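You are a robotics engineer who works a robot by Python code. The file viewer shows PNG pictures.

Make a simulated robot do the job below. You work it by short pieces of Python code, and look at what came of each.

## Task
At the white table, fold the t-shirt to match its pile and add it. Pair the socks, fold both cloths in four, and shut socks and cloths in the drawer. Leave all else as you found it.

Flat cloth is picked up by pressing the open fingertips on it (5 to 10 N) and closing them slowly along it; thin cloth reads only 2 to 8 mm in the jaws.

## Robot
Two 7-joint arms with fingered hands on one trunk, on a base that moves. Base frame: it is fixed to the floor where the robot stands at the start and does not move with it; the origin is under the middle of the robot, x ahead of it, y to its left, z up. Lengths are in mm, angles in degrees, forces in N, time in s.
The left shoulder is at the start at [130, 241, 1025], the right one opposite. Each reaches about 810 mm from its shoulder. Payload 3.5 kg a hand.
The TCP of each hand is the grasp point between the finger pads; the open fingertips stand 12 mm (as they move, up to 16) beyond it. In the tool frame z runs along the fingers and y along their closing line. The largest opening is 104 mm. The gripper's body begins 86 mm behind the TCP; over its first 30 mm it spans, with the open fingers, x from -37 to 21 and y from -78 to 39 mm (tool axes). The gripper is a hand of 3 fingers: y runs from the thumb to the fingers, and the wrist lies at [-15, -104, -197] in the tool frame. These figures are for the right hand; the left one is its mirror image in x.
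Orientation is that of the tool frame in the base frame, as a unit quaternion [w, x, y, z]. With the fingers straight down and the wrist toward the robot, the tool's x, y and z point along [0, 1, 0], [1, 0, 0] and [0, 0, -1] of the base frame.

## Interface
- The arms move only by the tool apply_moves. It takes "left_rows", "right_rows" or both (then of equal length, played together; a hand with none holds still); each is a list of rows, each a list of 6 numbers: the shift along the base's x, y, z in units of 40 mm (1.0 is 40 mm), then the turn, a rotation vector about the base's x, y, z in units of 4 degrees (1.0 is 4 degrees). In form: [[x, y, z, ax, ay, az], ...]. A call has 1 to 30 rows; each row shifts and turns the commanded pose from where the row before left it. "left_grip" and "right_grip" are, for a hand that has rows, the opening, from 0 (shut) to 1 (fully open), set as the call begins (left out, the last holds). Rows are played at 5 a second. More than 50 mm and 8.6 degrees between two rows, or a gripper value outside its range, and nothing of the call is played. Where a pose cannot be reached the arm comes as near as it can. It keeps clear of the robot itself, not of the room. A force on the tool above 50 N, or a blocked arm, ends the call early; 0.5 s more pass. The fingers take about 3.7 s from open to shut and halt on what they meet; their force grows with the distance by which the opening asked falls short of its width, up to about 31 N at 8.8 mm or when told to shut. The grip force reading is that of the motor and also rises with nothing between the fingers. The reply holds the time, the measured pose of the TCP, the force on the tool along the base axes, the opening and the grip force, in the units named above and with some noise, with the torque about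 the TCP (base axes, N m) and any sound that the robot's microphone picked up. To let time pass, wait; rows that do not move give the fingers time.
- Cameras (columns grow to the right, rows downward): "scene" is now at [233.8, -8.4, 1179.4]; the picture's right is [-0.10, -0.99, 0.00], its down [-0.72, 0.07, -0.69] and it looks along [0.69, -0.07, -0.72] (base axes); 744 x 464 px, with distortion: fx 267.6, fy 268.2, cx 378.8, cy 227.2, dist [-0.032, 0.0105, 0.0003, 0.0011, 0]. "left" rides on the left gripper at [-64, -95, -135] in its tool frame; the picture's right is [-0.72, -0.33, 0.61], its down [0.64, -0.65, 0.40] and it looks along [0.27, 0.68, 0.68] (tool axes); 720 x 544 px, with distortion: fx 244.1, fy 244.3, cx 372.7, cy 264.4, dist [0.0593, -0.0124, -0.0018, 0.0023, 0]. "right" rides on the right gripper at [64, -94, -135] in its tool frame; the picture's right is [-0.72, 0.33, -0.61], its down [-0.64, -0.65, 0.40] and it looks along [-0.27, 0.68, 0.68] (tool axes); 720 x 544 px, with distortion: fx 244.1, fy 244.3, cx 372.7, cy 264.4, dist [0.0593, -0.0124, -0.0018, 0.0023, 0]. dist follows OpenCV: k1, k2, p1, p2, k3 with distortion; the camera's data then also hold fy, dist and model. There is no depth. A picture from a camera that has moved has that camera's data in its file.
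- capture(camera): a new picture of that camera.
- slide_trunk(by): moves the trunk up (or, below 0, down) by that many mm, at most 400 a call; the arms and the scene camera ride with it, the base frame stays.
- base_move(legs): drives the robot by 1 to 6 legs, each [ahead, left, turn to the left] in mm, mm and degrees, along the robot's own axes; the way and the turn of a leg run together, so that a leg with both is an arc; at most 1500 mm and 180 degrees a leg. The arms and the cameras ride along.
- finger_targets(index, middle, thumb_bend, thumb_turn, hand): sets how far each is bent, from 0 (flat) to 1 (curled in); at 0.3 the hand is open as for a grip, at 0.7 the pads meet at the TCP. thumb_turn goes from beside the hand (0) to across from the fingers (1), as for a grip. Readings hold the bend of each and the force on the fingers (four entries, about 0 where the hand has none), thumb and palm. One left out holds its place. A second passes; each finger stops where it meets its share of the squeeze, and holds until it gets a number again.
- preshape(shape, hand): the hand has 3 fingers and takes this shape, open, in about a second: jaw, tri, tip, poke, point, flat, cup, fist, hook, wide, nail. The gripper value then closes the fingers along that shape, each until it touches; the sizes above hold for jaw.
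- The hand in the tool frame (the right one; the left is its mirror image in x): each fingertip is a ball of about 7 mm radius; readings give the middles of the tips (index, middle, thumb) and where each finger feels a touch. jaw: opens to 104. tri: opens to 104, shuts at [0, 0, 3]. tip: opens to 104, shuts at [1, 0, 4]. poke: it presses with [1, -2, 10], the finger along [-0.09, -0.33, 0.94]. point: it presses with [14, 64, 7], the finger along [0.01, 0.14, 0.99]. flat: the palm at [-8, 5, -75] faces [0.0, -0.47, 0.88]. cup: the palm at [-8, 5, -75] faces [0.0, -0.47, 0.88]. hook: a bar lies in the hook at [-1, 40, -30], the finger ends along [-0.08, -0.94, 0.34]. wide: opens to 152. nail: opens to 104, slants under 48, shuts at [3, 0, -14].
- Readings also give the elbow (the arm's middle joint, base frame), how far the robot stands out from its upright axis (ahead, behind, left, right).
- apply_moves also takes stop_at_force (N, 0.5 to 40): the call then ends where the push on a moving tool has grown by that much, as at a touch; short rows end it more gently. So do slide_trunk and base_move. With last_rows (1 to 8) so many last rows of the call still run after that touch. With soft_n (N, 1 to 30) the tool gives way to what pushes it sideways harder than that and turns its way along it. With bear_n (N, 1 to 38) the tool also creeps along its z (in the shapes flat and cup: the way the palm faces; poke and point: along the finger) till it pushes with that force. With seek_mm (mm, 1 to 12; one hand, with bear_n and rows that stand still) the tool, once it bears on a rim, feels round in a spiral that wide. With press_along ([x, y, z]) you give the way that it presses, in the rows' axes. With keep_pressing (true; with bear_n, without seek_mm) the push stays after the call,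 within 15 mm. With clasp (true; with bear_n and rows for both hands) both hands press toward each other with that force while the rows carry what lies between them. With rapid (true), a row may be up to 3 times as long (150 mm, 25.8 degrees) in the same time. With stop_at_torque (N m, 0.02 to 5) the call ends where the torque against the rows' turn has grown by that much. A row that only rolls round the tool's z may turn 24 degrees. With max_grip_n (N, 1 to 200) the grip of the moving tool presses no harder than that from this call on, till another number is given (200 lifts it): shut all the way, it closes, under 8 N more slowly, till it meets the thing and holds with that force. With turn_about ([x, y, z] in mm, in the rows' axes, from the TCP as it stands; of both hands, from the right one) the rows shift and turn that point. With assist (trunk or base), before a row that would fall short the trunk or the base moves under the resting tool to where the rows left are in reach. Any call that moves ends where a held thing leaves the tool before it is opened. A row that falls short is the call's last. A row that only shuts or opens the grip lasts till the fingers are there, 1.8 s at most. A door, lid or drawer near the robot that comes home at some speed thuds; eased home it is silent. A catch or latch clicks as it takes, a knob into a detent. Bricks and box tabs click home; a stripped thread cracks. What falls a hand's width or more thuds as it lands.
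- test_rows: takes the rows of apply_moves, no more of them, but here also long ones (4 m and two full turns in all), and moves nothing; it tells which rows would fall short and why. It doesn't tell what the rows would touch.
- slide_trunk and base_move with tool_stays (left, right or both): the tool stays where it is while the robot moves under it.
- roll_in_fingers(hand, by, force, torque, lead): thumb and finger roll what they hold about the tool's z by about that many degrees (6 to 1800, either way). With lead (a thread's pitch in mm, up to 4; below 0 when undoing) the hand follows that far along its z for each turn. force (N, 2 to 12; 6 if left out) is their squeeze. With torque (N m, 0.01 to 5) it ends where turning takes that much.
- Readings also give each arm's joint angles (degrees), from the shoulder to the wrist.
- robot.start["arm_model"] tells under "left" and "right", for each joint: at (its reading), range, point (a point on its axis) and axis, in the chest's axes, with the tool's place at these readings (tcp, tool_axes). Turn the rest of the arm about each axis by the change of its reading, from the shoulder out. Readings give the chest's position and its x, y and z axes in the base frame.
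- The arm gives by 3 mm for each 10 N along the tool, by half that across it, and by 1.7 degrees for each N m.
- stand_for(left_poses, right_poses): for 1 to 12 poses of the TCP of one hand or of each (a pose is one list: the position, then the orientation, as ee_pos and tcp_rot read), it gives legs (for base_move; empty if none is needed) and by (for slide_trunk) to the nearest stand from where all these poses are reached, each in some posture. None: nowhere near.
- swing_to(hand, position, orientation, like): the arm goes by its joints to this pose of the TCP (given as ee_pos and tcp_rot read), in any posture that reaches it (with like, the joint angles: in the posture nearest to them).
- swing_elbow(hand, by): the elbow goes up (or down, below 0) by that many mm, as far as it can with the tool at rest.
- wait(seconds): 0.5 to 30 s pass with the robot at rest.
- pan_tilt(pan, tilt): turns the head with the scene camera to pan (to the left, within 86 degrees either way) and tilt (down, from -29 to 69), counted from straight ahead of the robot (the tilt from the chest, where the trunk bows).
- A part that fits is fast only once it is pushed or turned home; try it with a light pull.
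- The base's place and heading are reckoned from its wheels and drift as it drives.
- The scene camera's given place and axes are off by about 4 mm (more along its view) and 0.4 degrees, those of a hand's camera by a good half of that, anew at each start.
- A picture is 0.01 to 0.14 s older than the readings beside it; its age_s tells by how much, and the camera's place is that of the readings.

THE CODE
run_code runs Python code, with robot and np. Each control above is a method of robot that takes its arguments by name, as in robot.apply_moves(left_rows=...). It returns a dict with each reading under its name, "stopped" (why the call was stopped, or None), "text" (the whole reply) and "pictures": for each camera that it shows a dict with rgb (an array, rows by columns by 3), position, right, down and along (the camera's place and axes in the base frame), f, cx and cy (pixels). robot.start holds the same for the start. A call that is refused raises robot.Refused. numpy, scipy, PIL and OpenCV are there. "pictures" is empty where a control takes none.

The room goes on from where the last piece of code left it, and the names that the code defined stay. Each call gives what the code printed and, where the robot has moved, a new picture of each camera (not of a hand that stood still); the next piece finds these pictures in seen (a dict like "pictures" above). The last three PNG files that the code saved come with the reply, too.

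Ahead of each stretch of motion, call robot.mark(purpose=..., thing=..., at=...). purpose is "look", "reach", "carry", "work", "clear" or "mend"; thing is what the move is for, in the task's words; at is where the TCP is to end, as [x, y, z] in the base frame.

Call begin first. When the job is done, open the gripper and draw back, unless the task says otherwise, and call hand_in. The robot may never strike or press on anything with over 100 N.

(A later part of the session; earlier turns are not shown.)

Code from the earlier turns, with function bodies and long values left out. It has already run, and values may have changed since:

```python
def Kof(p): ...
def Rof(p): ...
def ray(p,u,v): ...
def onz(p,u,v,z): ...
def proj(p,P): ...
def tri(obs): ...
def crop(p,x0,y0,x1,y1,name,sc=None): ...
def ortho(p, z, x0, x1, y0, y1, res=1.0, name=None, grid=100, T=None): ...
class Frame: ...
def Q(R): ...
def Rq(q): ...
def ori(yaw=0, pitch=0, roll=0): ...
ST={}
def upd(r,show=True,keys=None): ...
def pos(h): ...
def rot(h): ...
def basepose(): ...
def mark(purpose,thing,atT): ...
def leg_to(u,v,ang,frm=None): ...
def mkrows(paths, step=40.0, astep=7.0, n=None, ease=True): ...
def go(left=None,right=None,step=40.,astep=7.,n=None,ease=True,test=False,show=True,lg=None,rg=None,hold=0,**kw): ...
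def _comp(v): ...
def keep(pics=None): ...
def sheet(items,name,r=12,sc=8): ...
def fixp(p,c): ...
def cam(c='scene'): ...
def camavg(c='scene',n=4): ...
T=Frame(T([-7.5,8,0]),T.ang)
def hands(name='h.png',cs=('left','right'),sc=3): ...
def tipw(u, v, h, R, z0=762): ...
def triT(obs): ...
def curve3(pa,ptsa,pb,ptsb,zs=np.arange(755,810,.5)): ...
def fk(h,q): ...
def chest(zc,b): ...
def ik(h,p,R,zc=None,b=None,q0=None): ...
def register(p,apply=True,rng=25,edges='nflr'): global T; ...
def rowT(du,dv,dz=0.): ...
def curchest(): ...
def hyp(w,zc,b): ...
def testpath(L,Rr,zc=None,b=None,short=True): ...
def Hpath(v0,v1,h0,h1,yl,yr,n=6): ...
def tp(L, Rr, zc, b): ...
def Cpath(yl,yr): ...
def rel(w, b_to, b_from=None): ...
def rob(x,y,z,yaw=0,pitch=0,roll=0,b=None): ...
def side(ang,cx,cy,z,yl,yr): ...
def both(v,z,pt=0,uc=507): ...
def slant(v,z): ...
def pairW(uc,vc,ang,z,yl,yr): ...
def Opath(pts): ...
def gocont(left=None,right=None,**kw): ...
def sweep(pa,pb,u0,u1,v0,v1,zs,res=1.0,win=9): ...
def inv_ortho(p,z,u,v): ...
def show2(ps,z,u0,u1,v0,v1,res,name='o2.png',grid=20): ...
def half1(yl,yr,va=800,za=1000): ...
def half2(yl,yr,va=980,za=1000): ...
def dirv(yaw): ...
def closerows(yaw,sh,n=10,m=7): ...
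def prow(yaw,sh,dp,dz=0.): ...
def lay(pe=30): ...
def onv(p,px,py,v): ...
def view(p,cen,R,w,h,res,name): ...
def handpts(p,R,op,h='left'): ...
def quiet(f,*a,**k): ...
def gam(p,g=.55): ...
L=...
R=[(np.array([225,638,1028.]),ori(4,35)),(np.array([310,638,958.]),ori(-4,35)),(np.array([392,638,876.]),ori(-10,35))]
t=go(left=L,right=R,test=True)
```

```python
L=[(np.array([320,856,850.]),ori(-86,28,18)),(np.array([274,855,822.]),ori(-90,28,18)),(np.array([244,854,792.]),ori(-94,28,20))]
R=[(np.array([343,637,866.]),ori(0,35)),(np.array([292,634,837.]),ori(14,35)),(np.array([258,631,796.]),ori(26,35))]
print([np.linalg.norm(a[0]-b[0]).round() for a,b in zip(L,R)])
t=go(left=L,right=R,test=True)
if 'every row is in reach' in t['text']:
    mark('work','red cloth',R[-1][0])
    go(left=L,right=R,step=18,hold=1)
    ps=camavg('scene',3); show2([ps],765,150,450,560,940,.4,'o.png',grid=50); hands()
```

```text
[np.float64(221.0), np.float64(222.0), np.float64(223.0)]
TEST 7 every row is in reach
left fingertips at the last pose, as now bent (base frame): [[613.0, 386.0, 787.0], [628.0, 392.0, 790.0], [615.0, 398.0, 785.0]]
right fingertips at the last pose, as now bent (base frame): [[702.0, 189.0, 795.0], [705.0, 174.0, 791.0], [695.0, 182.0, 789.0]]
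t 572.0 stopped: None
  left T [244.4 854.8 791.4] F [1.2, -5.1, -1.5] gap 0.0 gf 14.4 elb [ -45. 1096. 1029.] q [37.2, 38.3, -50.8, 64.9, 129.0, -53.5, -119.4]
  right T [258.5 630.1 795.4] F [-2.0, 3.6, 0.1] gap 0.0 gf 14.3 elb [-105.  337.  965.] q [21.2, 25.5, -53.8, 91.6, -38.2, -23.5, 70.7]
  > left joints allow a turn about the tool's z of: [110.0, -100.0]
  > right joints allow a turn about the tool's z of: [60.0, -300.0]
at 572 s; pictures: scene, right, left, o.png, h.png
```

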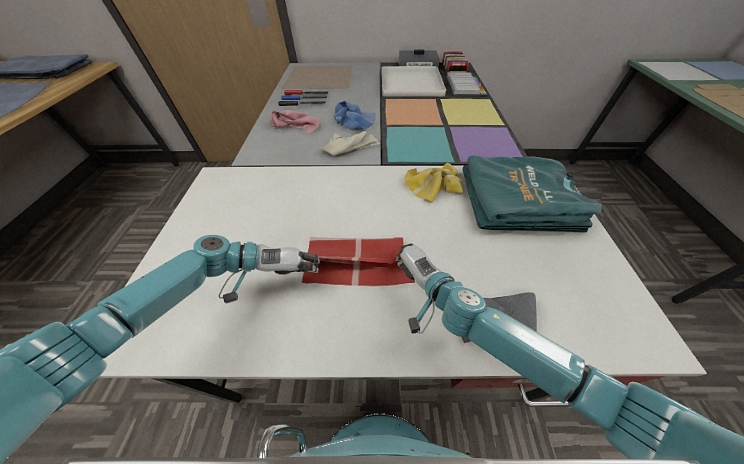

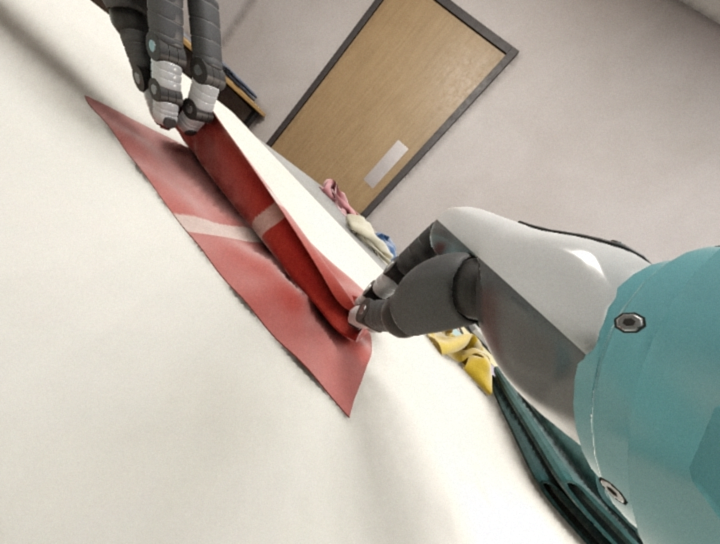

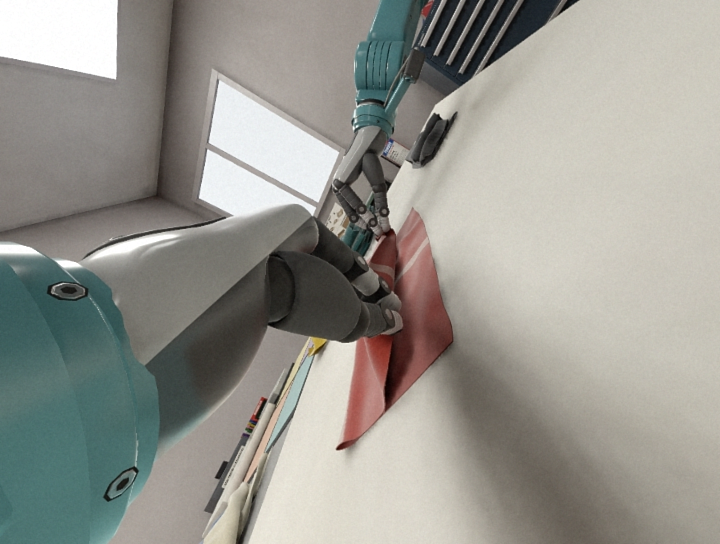

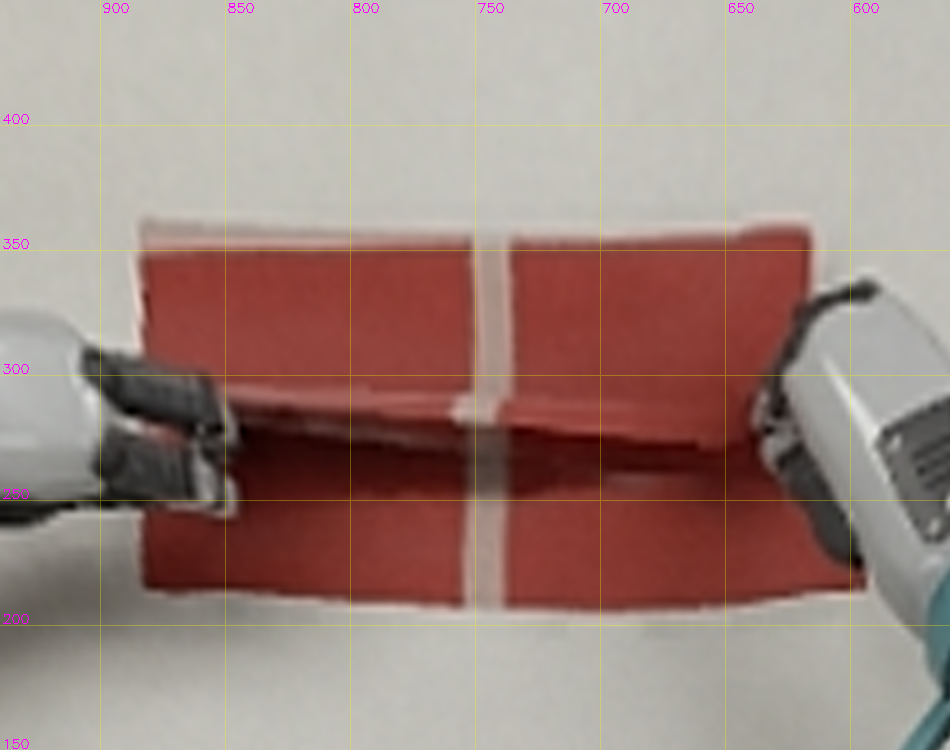

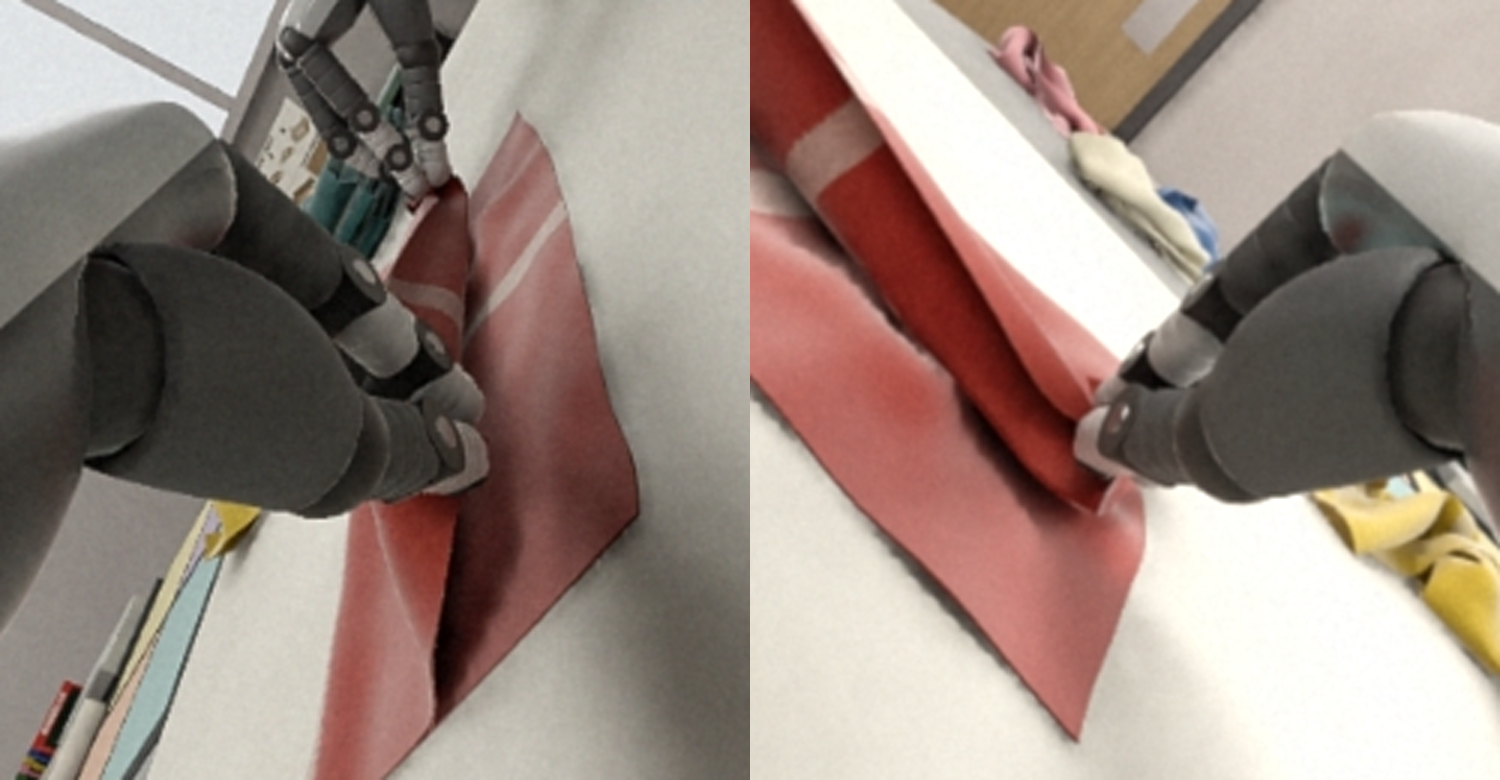

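```python
L=[(np.array([213,854,779.5]),ori(-98,28,22))]
R=[(np.array([226,628,780.]),ori(30,37))]
print([np.linalg.norm(a[0]-b[0]).round() for a,b in zip(L,R)])
t=go(left=L,right=R,test=True)
if 'every row is in reach' in t['text']:
    mark('work','red cloth',R[-1][0])
    go(left=L,right=R,step=12,hold=1)
    ps=camavg('scene',3); show2([ps],765,150,450,560,940,.4,'o.png',grid=50); hands()
```

```text
[np.float64(226.0)]
TEST 2 every row is in reach
left fingertips at the last pose, as now bent (base frame): [[582.0, 376.0, 775.0], [598.0, 381.0, 779.0], [586.0, 388.0, 773.0]]
right fingertips at the last pose, as now bent (base frame): [[671.0, 178.0, 780.0], [675.0, 163.0, 776.0], [665.0, 169.0, 773.0]]
t 573.2 stopped: None
  left T [212.9 854.4 779.8] F [1.1, -4.5, -2.6] gap 0.0 gf 14.0 elb [ -64. 1103. 1022.] q [32.5, 39.8, -49.2, 68.2, 129.2, -54.8, -124.1]
  right T [226.4 628.1 780.4] F [-2.3, 2.5, 0.4] gap 0.0 gf 14.0 elb [-138.  334.  958.] q [14.0, 26.0, -49.0, 92.5, -45.9, -15.5, 72.8]
  > left joints allow a turn about the tool's z of: [230.0, -110.0]
  > right joints allow a turn about the tool's z of: [60.0, -290.0]
at 573 s; pictures: scene, right, left, o.png, h.png
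```

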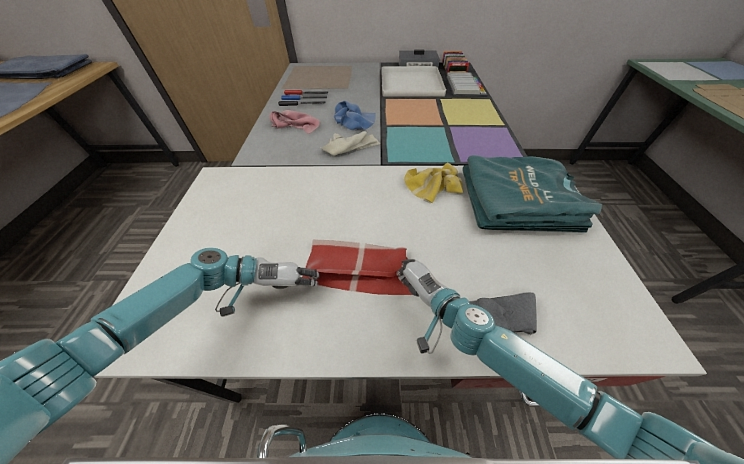

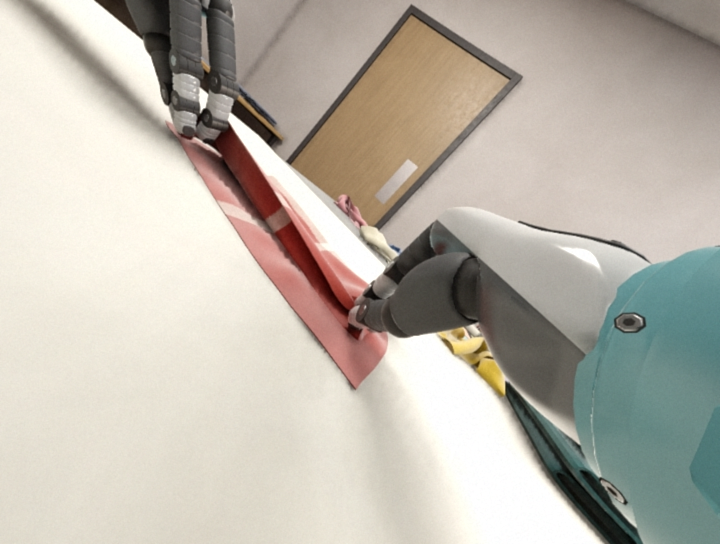

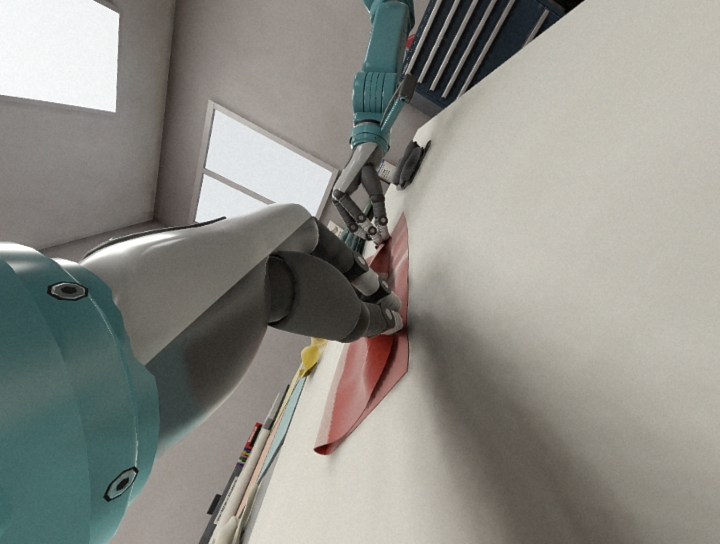

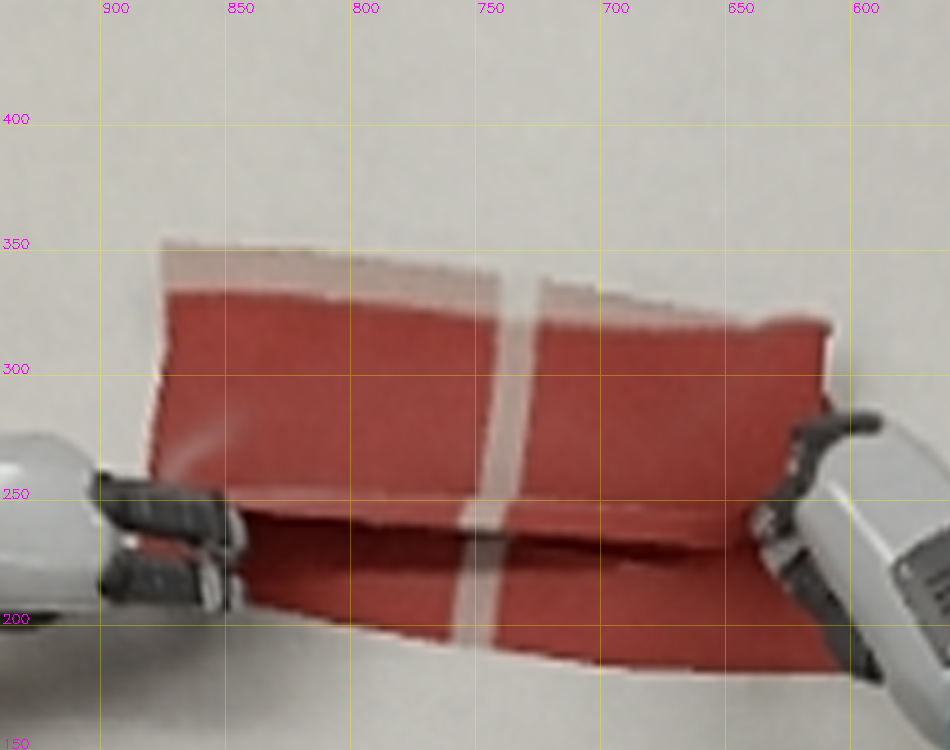

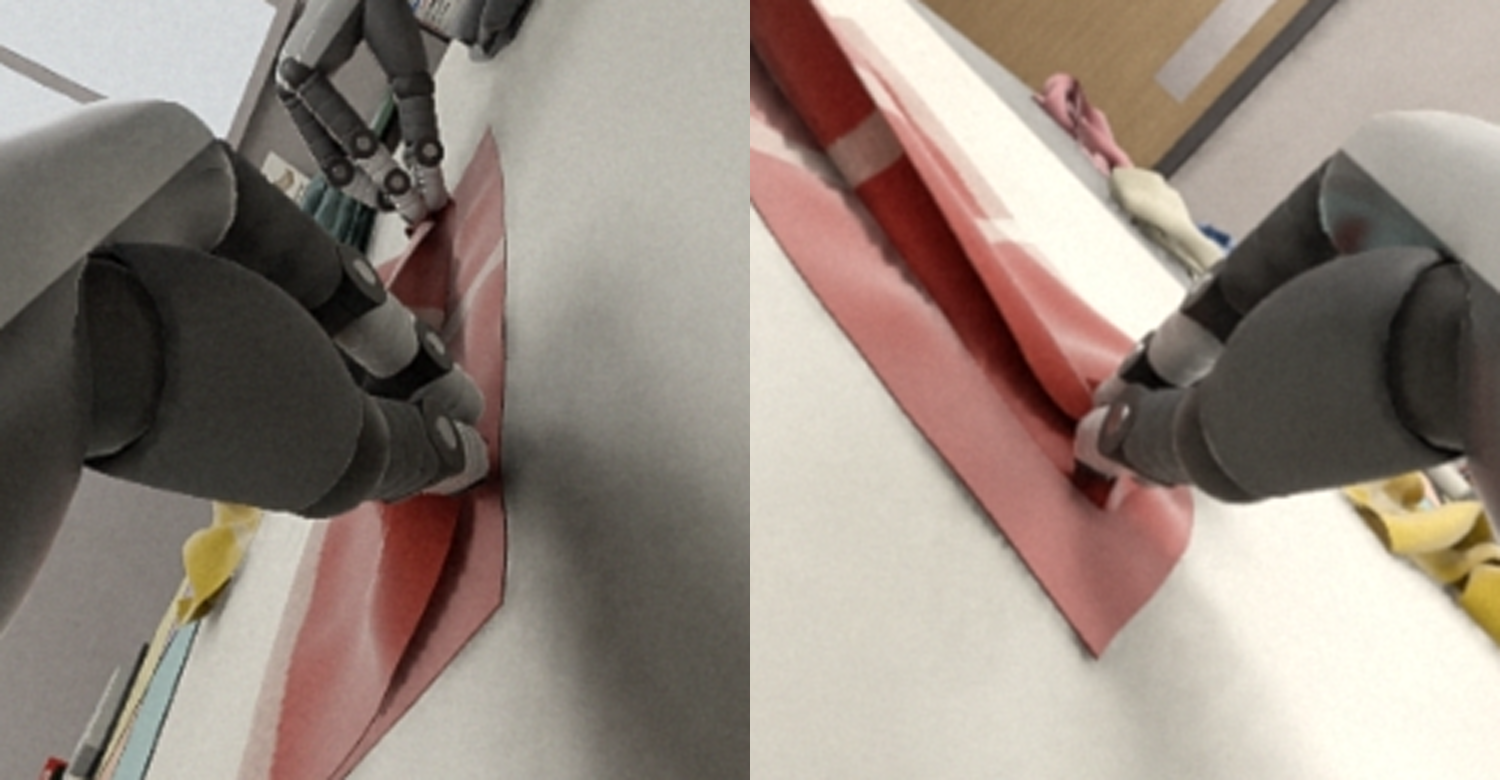

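```python
pL,pR=pos('left'),pos('right'); RL,RR=rot('left'),rot('right')
mark('clear','red cloth',pL+[-60,70,110])
r=gocont(left=[(pL+[0,0,5],RL)],right=[(pR+[0,0,6],RR)],n=3,hold=1,lg=.22,rg=.22,show=False)
L=[(pL+[-26,10,10],RL),(pL+[-45,35,40],RL),(pL+[-50,90,120],ori(-80,25,12))]
R=[(pR+[-22,-12,14],RR),(pR+[-36,-30,45],RR),(pR+[-45,-90,130],ori(35,25))]
r=gocont(left=L,right=R,step=22)
ps=camavg('scene',4); show2([ps],765,130,400,560,920,.35,'o.png',grid=50)
```

```text
t 576.9 stopped: None
  left T [162.1 944.6 900.3] F [-0.6, -1.3, -1.9] gap 23.4 gf 0.0 elb [-138. 1209. 1135.] q [23.0, 72.5, -42.9, 103.5, 137.9, -39.7, -100.7]
  right T [180.4 539.1 911.4] F [-1.1, -1.4, -0.8] gap 24.1 gf 0.1 elb [-102.  191. 1099.] q [36.9, 62.4, -65.9, 128.7, 3.1, -33.0, 57.2]
  > left joints allow a turn about the tool's z of: [150.0, -70.0]
  > right joints allow a turn about the tool's z of: [110.0, -30.0]
at 577 s; pictures: scene, right, left, o.png
```

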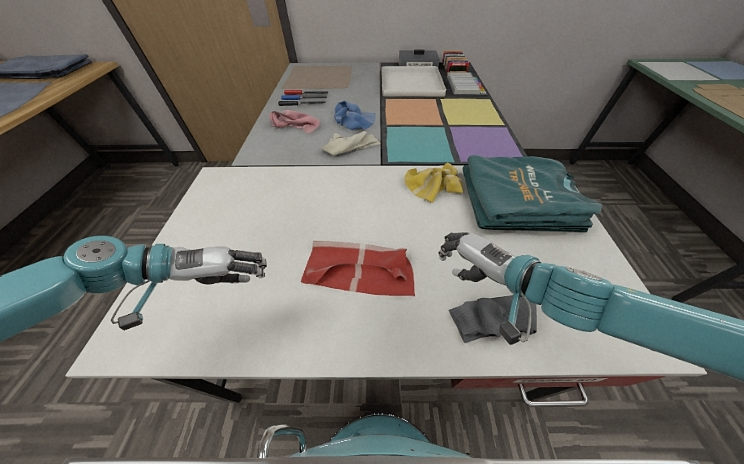

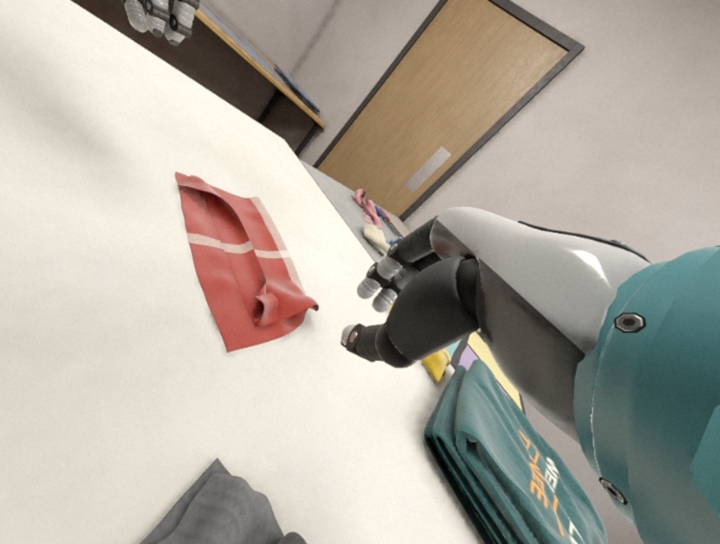

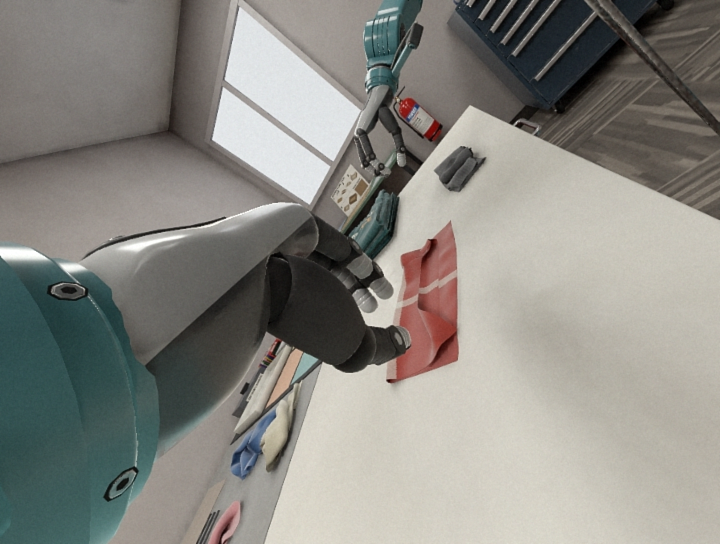

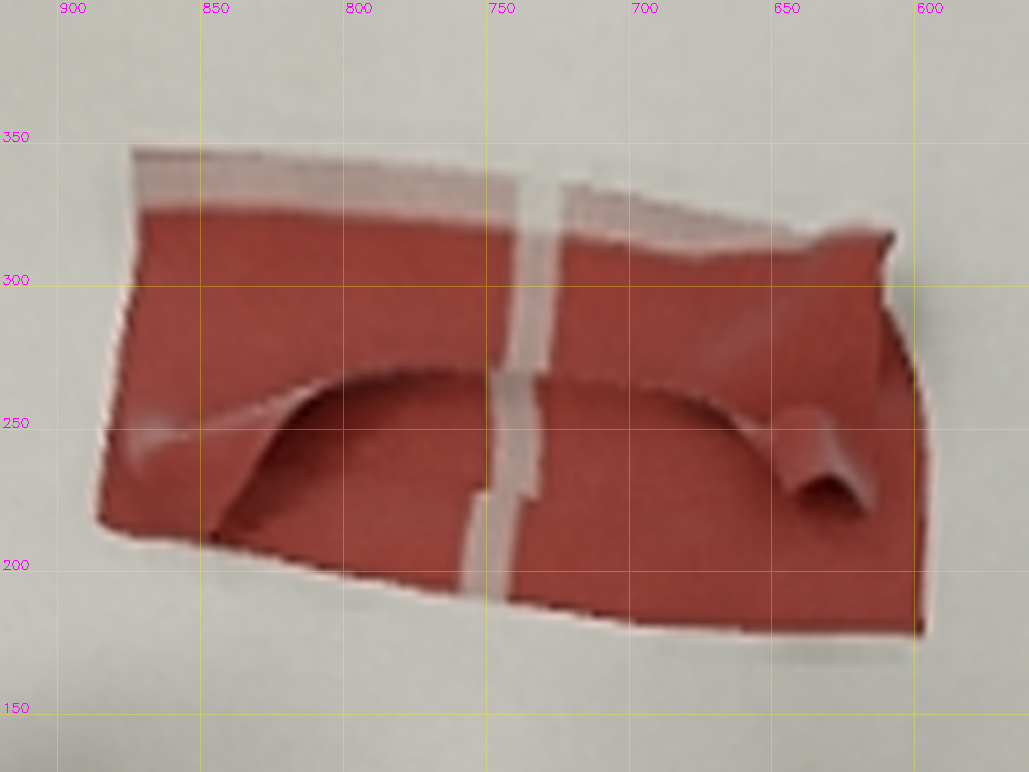

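```python
ps=camavg('scene',5); pl=camavg('left',5); pr=camavg('right',5)
crop(gam(ps,.75),290,225,430,305,'c1.png'); crop(gam(pl,.75),370,205,480,395,'c2.png'); crop(gam(pr,.9),160,160,335,365,'c3.png')
```

```text
at 577 s; pictures: c1.png, c2.png, c3.png
```

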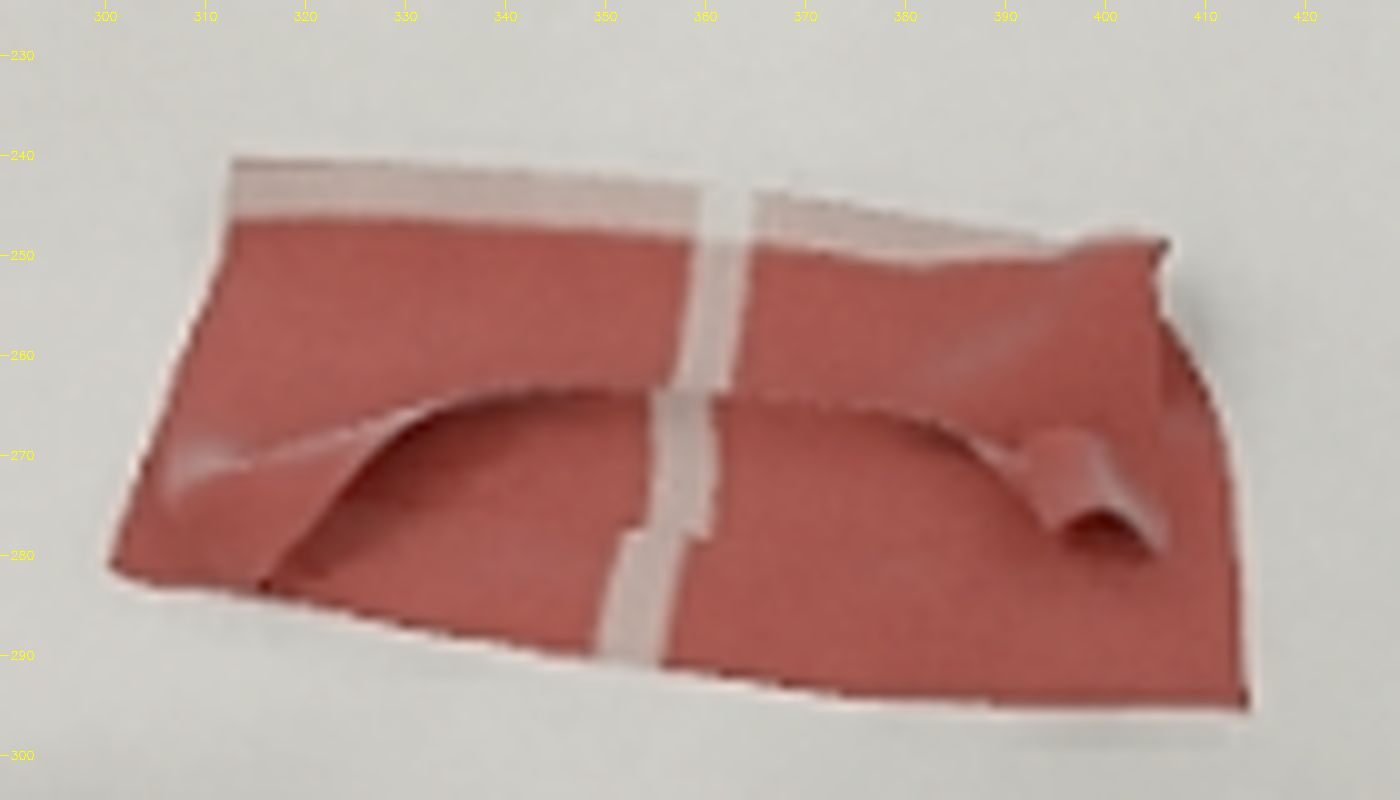

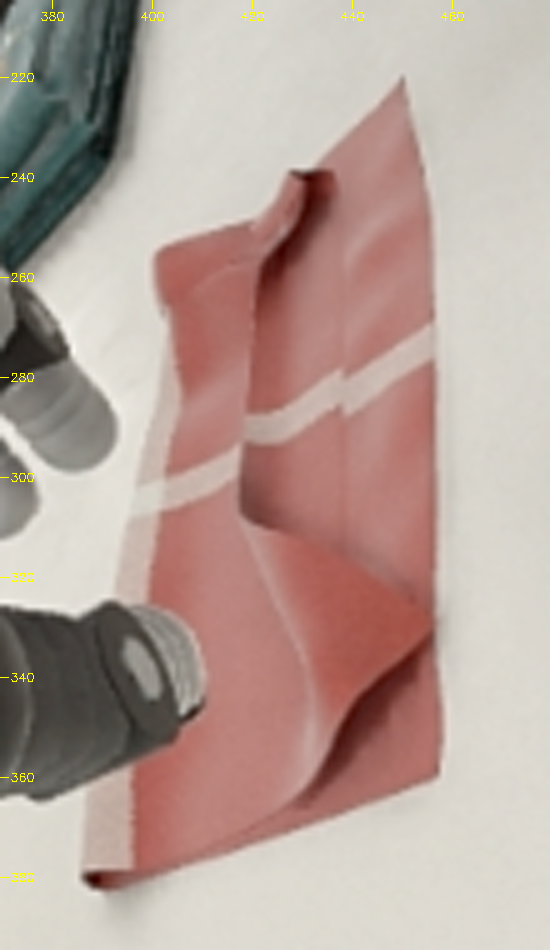

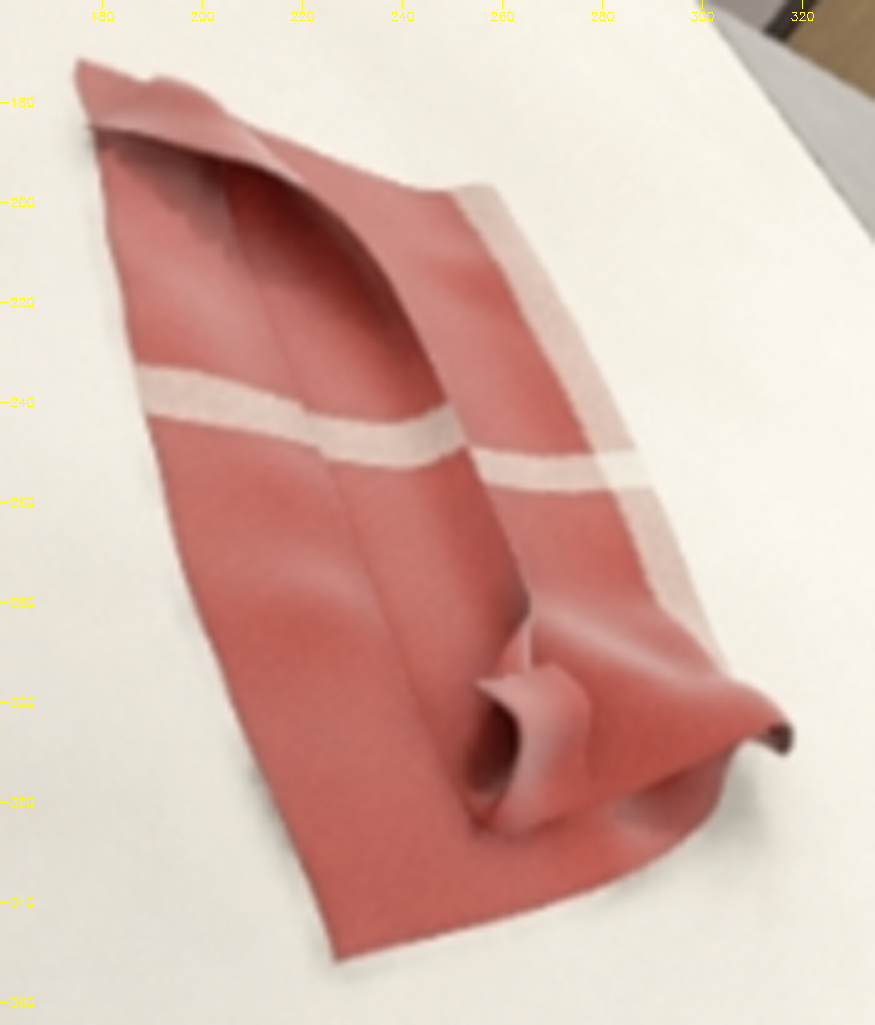

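```python
print('stripe edge',triT([(ps,358,263.7),(pl,418,290.5),(pr,251.5,244.5)]))
print('stripe base',triT([(ps,356.5,278),(pl,438,283),(pr,223,245.5)]))
print('B',triT([(ps,315.5,283.3),(pl,455.5,330.5),(pr,177,185)]))
print('C',triT([(ps,300.5,281.5),(pl,457,359.5),(pr,175,171.5)]))
print('D',triT([(ps,414.5,295.5),(pl,450,220),(pr,227,351.5)]))
for s in [(395,277),(400,275.7),(405.5,279.7)]:
  for l in [(428,239),(436,239)]:
    for r_ in [(255,296),(262,304),(256,325)]:
        X,e=triT([(ps,*s),(pl,*l),(pr,*r_)])
        if max(e)<3: print('A?',s,l,r_,X,e)
print('fold right end',triT([(ps,406,249),(pl,401,255),(pr,317,306)]))
# arch edge: match scene curve against right-camera curve
sc_=np.array([(316,283),(320,277),(325,271),(329,267.5),(334,265),(340,263.7),(350,263.5),(358,263.7),(370,264.7),(380,266),(386,268.5),(390,272.5),(395,277)])
rc=np.array([(177,185),(190,186.5),(202,190),(215,195),(227,203),(236,213),(243,227),(251.5,244.5),(257,258),(262,270),(265.5,281),(263,286),(259,293),(255,296)])
tt=np.linspace(0,len(rc)-1,300); rcf=np.c_[np.interp(tt,np.arange(len(rc)),rc[:,0]),np.interp(tt,np.arange(len(rc)),rc[:,1])]
for s in sc_:
    zs=np.arange(760,810,.5); P=np.array([onz(ps,*s,z) for z in zs]); uv=proj(pr,P)
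    d=np.linalg.norm(uv[:,None]-rcf[None],axis=2).min(1); i=d.argmin(); print(s,T.inv(P[i]).round(1),d[i].round(1),proj(pl,P[i]).round())
```

```text
stripe edge (array([267.8, 740.4, 771.8]), [2.1, 0.8, 1.9])
stripe base (array([232.1, 743.3, 760.6]), [2.6, 0.9, 2.9])
B (array([214. , 850.1, 761.5]), [3.0, 2.0, 2.6])
C (array([221.3, 887.8, 759.4]), [1.3, 1.3, 2.6])
D (array([180.3, 596.8, 762.4]), [1.3, 0.5, 1.5])
A? (395, 277) (428, 239) (255, 296) [219.7 643.7 785.3] [1.5, 1.0, 0.6]
A? (400, 275.7) (428, 239) (262, 304) [225.  632.1 781.8] [1.6, 0.9, 1.7]
A? (405.5, 279.7) (436, 239) (256, 325) [222.1 616.8 763. ] [1.0, 1.3, 1.3]
fold right end (array([299.9, 612.1, 790.4]), [0.9, 0.6, 1.1])
[316. 283.] [210.5 843.9 769. ] 0.2 [[451. 321.]]
[320. 277.] [222.  833.6 779. ] 0.1 [[438. 316.]]
[325. 271.] [235.2 821.4 786. ] 0.0 [[427. 311.]]
[329.  267.5] [244.  811.8 788.5] 0.3 [[421. 309.]]
[334. 265.] [250.5 799.5 790. ] 0.1 [[417. 304.]]
[340.  263.7] [254.  784.3 790.5] 0.1 [[415. 298.]]
[350.  263.5] [257.  759.1 786.5] 0.1 [[416. 290.]]
[358.  263.7] [258.2 738.6 783.5] 0.1 [[416. 283.]]
[370.  264.7] [256.  707.4 782. ] 0.1 [[418. 271.]]
[380. 266.] [252.3 681.4 781.5] 0.0 [[419. 262.]]
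[386.  268.5] [250.8 665.7 771.5] 0.1 [[423. 259.]]
[390.  272.5] [239.1 655.5 771. ] 0.1 [[427. 253.]]
[395. 277.] [218.5 644.1 784.5] 2.0 [[429. 239.]]
at 577 s; pictures: none, as the robot has not moved
```

```python
OLp=ori(-35,0); ORp=ori(35,0)
L=[(np.array([270,815,850.]),ori(-42,5)),(np.array([284,796,800.]),OLp)]
R=[(np.array([268,660,850.]),ori(35,5)),(np.array([282,684,800.]),ORp)]
t=go(left=L,right=R,test=True)
if 'every row is in reach' in t['text']:
    mark('mend','red cloth',R[-1][0])
    upd(robot.preshape(shape='poke',hand='left'),False); upd(robot.preshape(shape='poke',hand='right'),False)
    go(left=L,right=R,step=32)
    print(ST['left_fingertips'],ST['right_fingertips']); hands()
```

```text
TEST 9 every row is in reach
left fingertips at the last pose, as now bent (base frame): [[687.0, 337.0, 796.0], [693.0, 354.0, 796.0], [652.0, 355.0, 797.0]]
right fingertips at the last pose, as now bent (base frame): [[710.0, 260.0, 796.0], [723.0, 249.0, 796.0], [691.0, 225.0, 797.0]]
t 582.7 stopped: None
  left T [284.  796.  799.7] F [-1.1, -0.5, -0.2] gap 0.0 gf 0.0 elb [  10. 1059. 1050.] q [51.3, 31.0, -68.3, 84.7, 41.4, -47.2, 19.5]
  right T [282.1 683.6 799.8] F [0.5, -0.7, -0.8] gap 0.0 gf 0.1 elb [  48.  389. 1062.] q [59.7, 16.1, -81.2, 75.8, 36.7, -47.2, 34.4]
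  > left joints allow a turn about the tool's z of: [70.0, -130.0]
  > right joints allow a turn about the tool's z of: [90.0, -60.0]
[[-2.2, -0.6, 2.8], [9.1, -4.2, -46.8], [-6.4, -2.8, -40.8]] [[1.8, 1.4, 2.4], [-9.4, -4.2, -47.4], [5.3, -2.9, -40.4]]
at 583 s; pictures: scene, right, left, h.png
```

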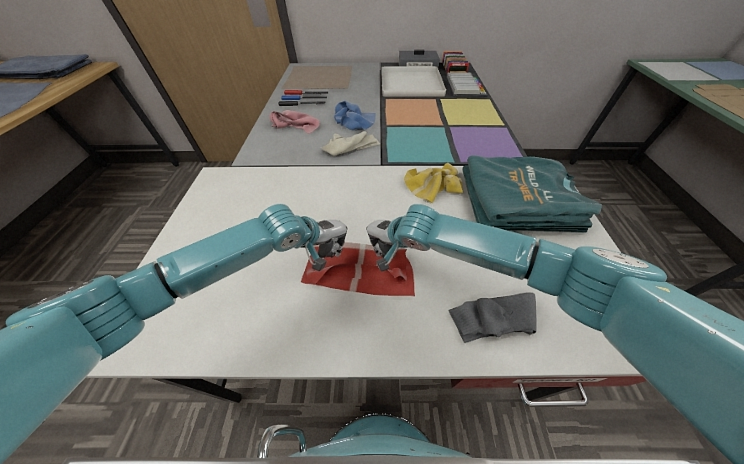

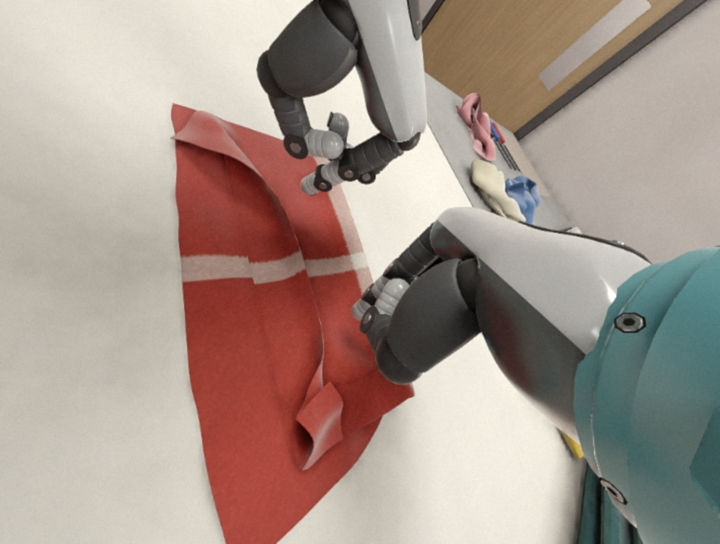

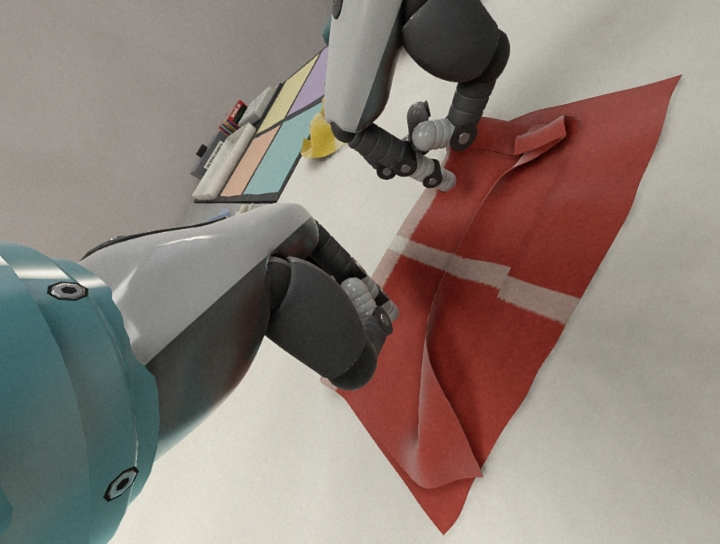

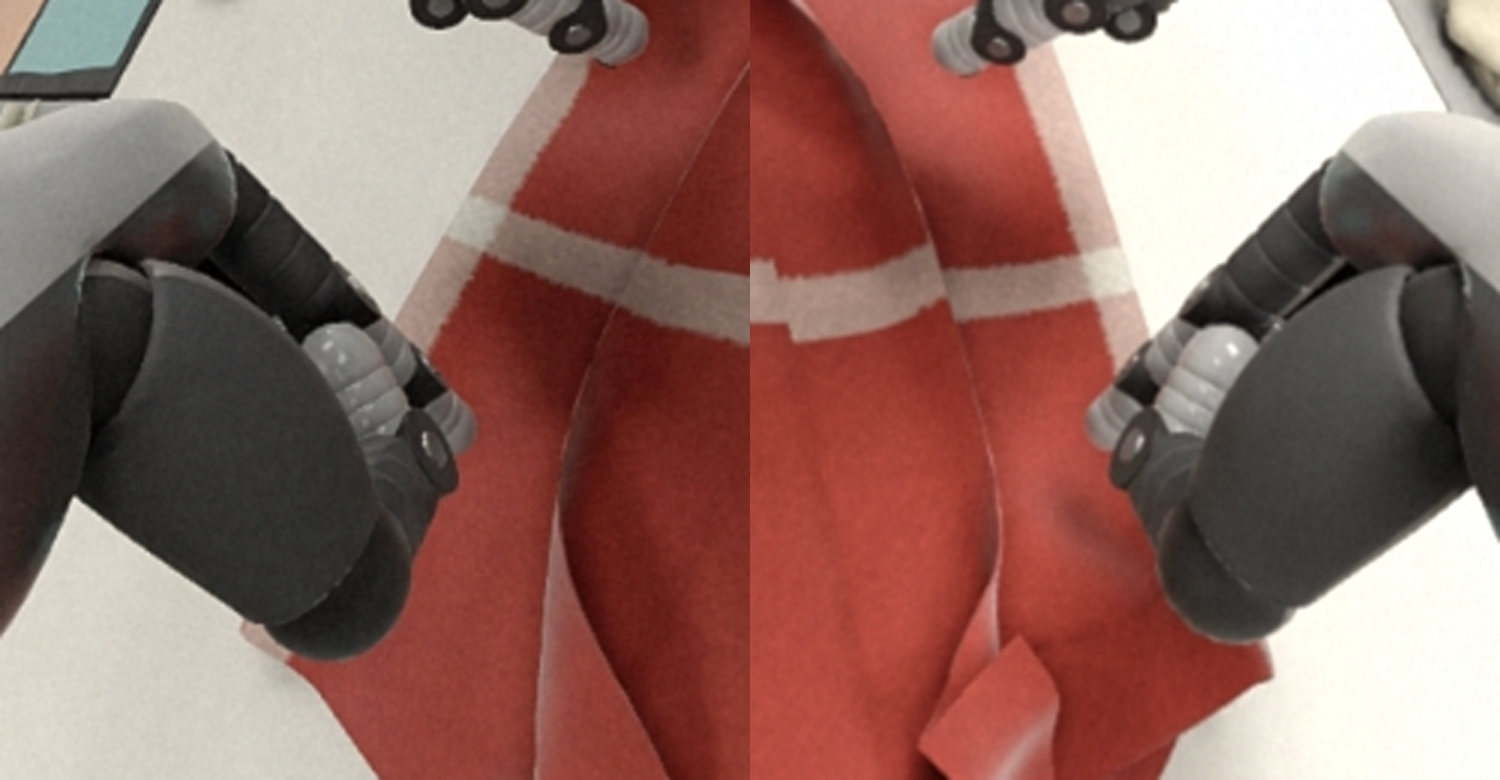

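```python
pl=camavg('left',4); pr=camavg('right',4)
crop(gam(pl,.75),430,100,600,330,'c2.png'); crop(gam(pr,.9),230,230,420,490,'c3.png')
print(triT([(pl,453.5,253),(pr,304,268.5)]),triT([(pl,445,271),(pr,300.5,251.5)]))
print('valley',triT([(pl,509.5,267),(pr,254,283)]))
print('hem',triT([(pl,579,298),(pr,182,280)]),'B',triT([(pl,483,477),(pr,171,137)]))
print('A1',triT([(pl,565,116),(pr,304,470)]),'A2',triT([(pl,566,138),(pr,296,418)]),'A3',triT([(pl,515,153),(pr,330,382)]))
```

```text
(array([266.1, 733.3, 772.1]), [0.5, 0.5]) (array([268.8, 748.2, 770.8]), [1.3, 1.3])
valley (array([230.1, 733.2, 762.4]), [1.4, 1.4])
hem (array([192.4, 744.7, 762.3]), [1.8, 1.8]) B (array([210.9, 853.3, 761.7]), [2.7, 2.7])
A1 (array([224.8, 616.9, 769.1]), [2.6, 2.6]) A2 (array([220.9, 645.3, 779.2]), [2.0, 2.0]) A3 (array([247.8, 651.6, 779.6]), [1.4, 1.4])
at 583 s; pictures: c2.png, c3.png
```

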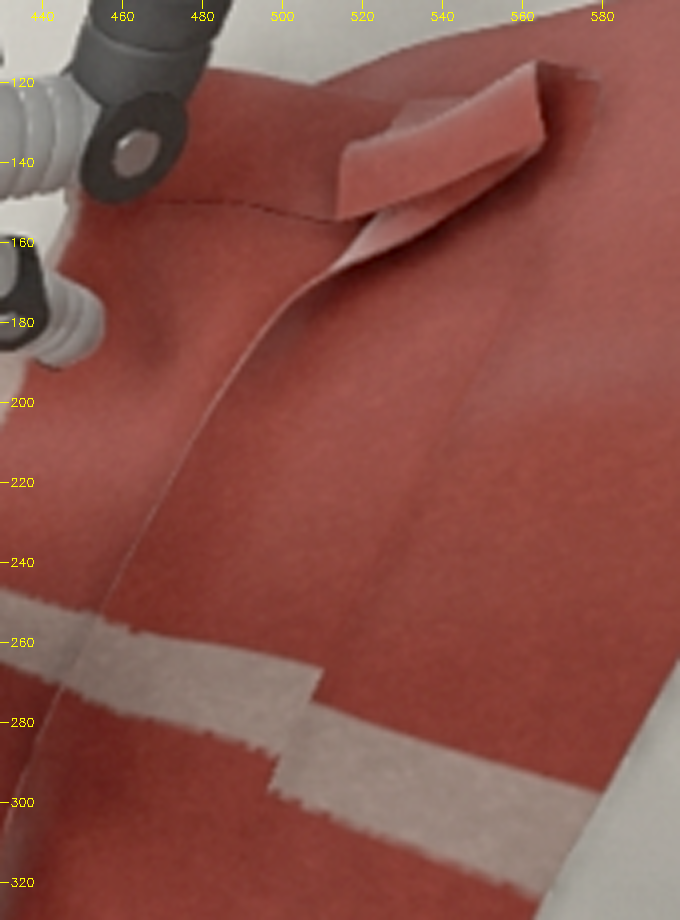

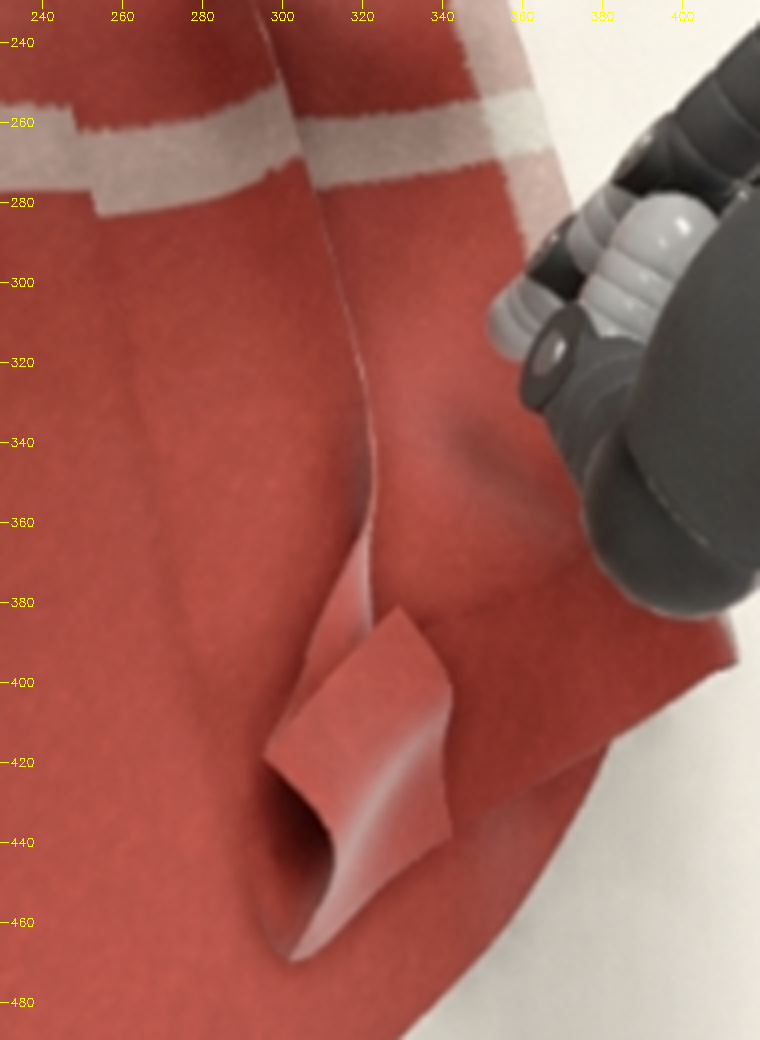

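```python
L=[(np.array([282,792,778.]),OLp),(np.array([274,793,775.]),OLp),(np.array([240,800,775.]),OLp),(np.array([208,815,775.]),OLp)]
R=[(np.array([283,696,778.]),ORp),(np.array([275,694,775.]),ORp),(np.array([240,678,775.]),ORp),(np.array([205,650,775.]),ORp)]
t=go(left=L,right=R,test=True)
if 'every row is in reach' in t['text']:
    mark('mend','red cloth',R[-1][0])
    go(left=L,right=R,step=10)
```

```text
TEST 4 every row is in reach
left fingertips at the last pose, as now bent (base frame): [[592.0, 342.0, 772.0], [592.0, 354.0, 822.0], [588.0, 339.0, 816.0]]
right fingertips at the last pose, as now bent (base frame): [[638.0, 188.0, 772.0], [644.0, 178.0, 822.0], [633.0, 188.0, 816.0]]
t 586.1 stopped: None
  left T [208.2 815.  775.4] F [-0.2, -0.4, -0.3] gap 0.0 gf 0.0 elb [ -39. 1100. 1036.] q [41.4, 40.0, -68.5, 100.3, 30.2, -47.1, 29.4]
  right T [204.9 650.4 774.9] F [1.4, -0.5, -0.3] gap 0.0 gf 0.0 elb [   9.  334. 1038.] q [51.5, 27.0, -82.5, 94.9, 24.2, -51.1, 44.0]
  > left joints allow a turn about the tool's z of: [170.0, -130.0]
  > right joints allow a turn about the tool's z of: [120.0, -30.0]
at 586 s; pictures: scene, right, left
```

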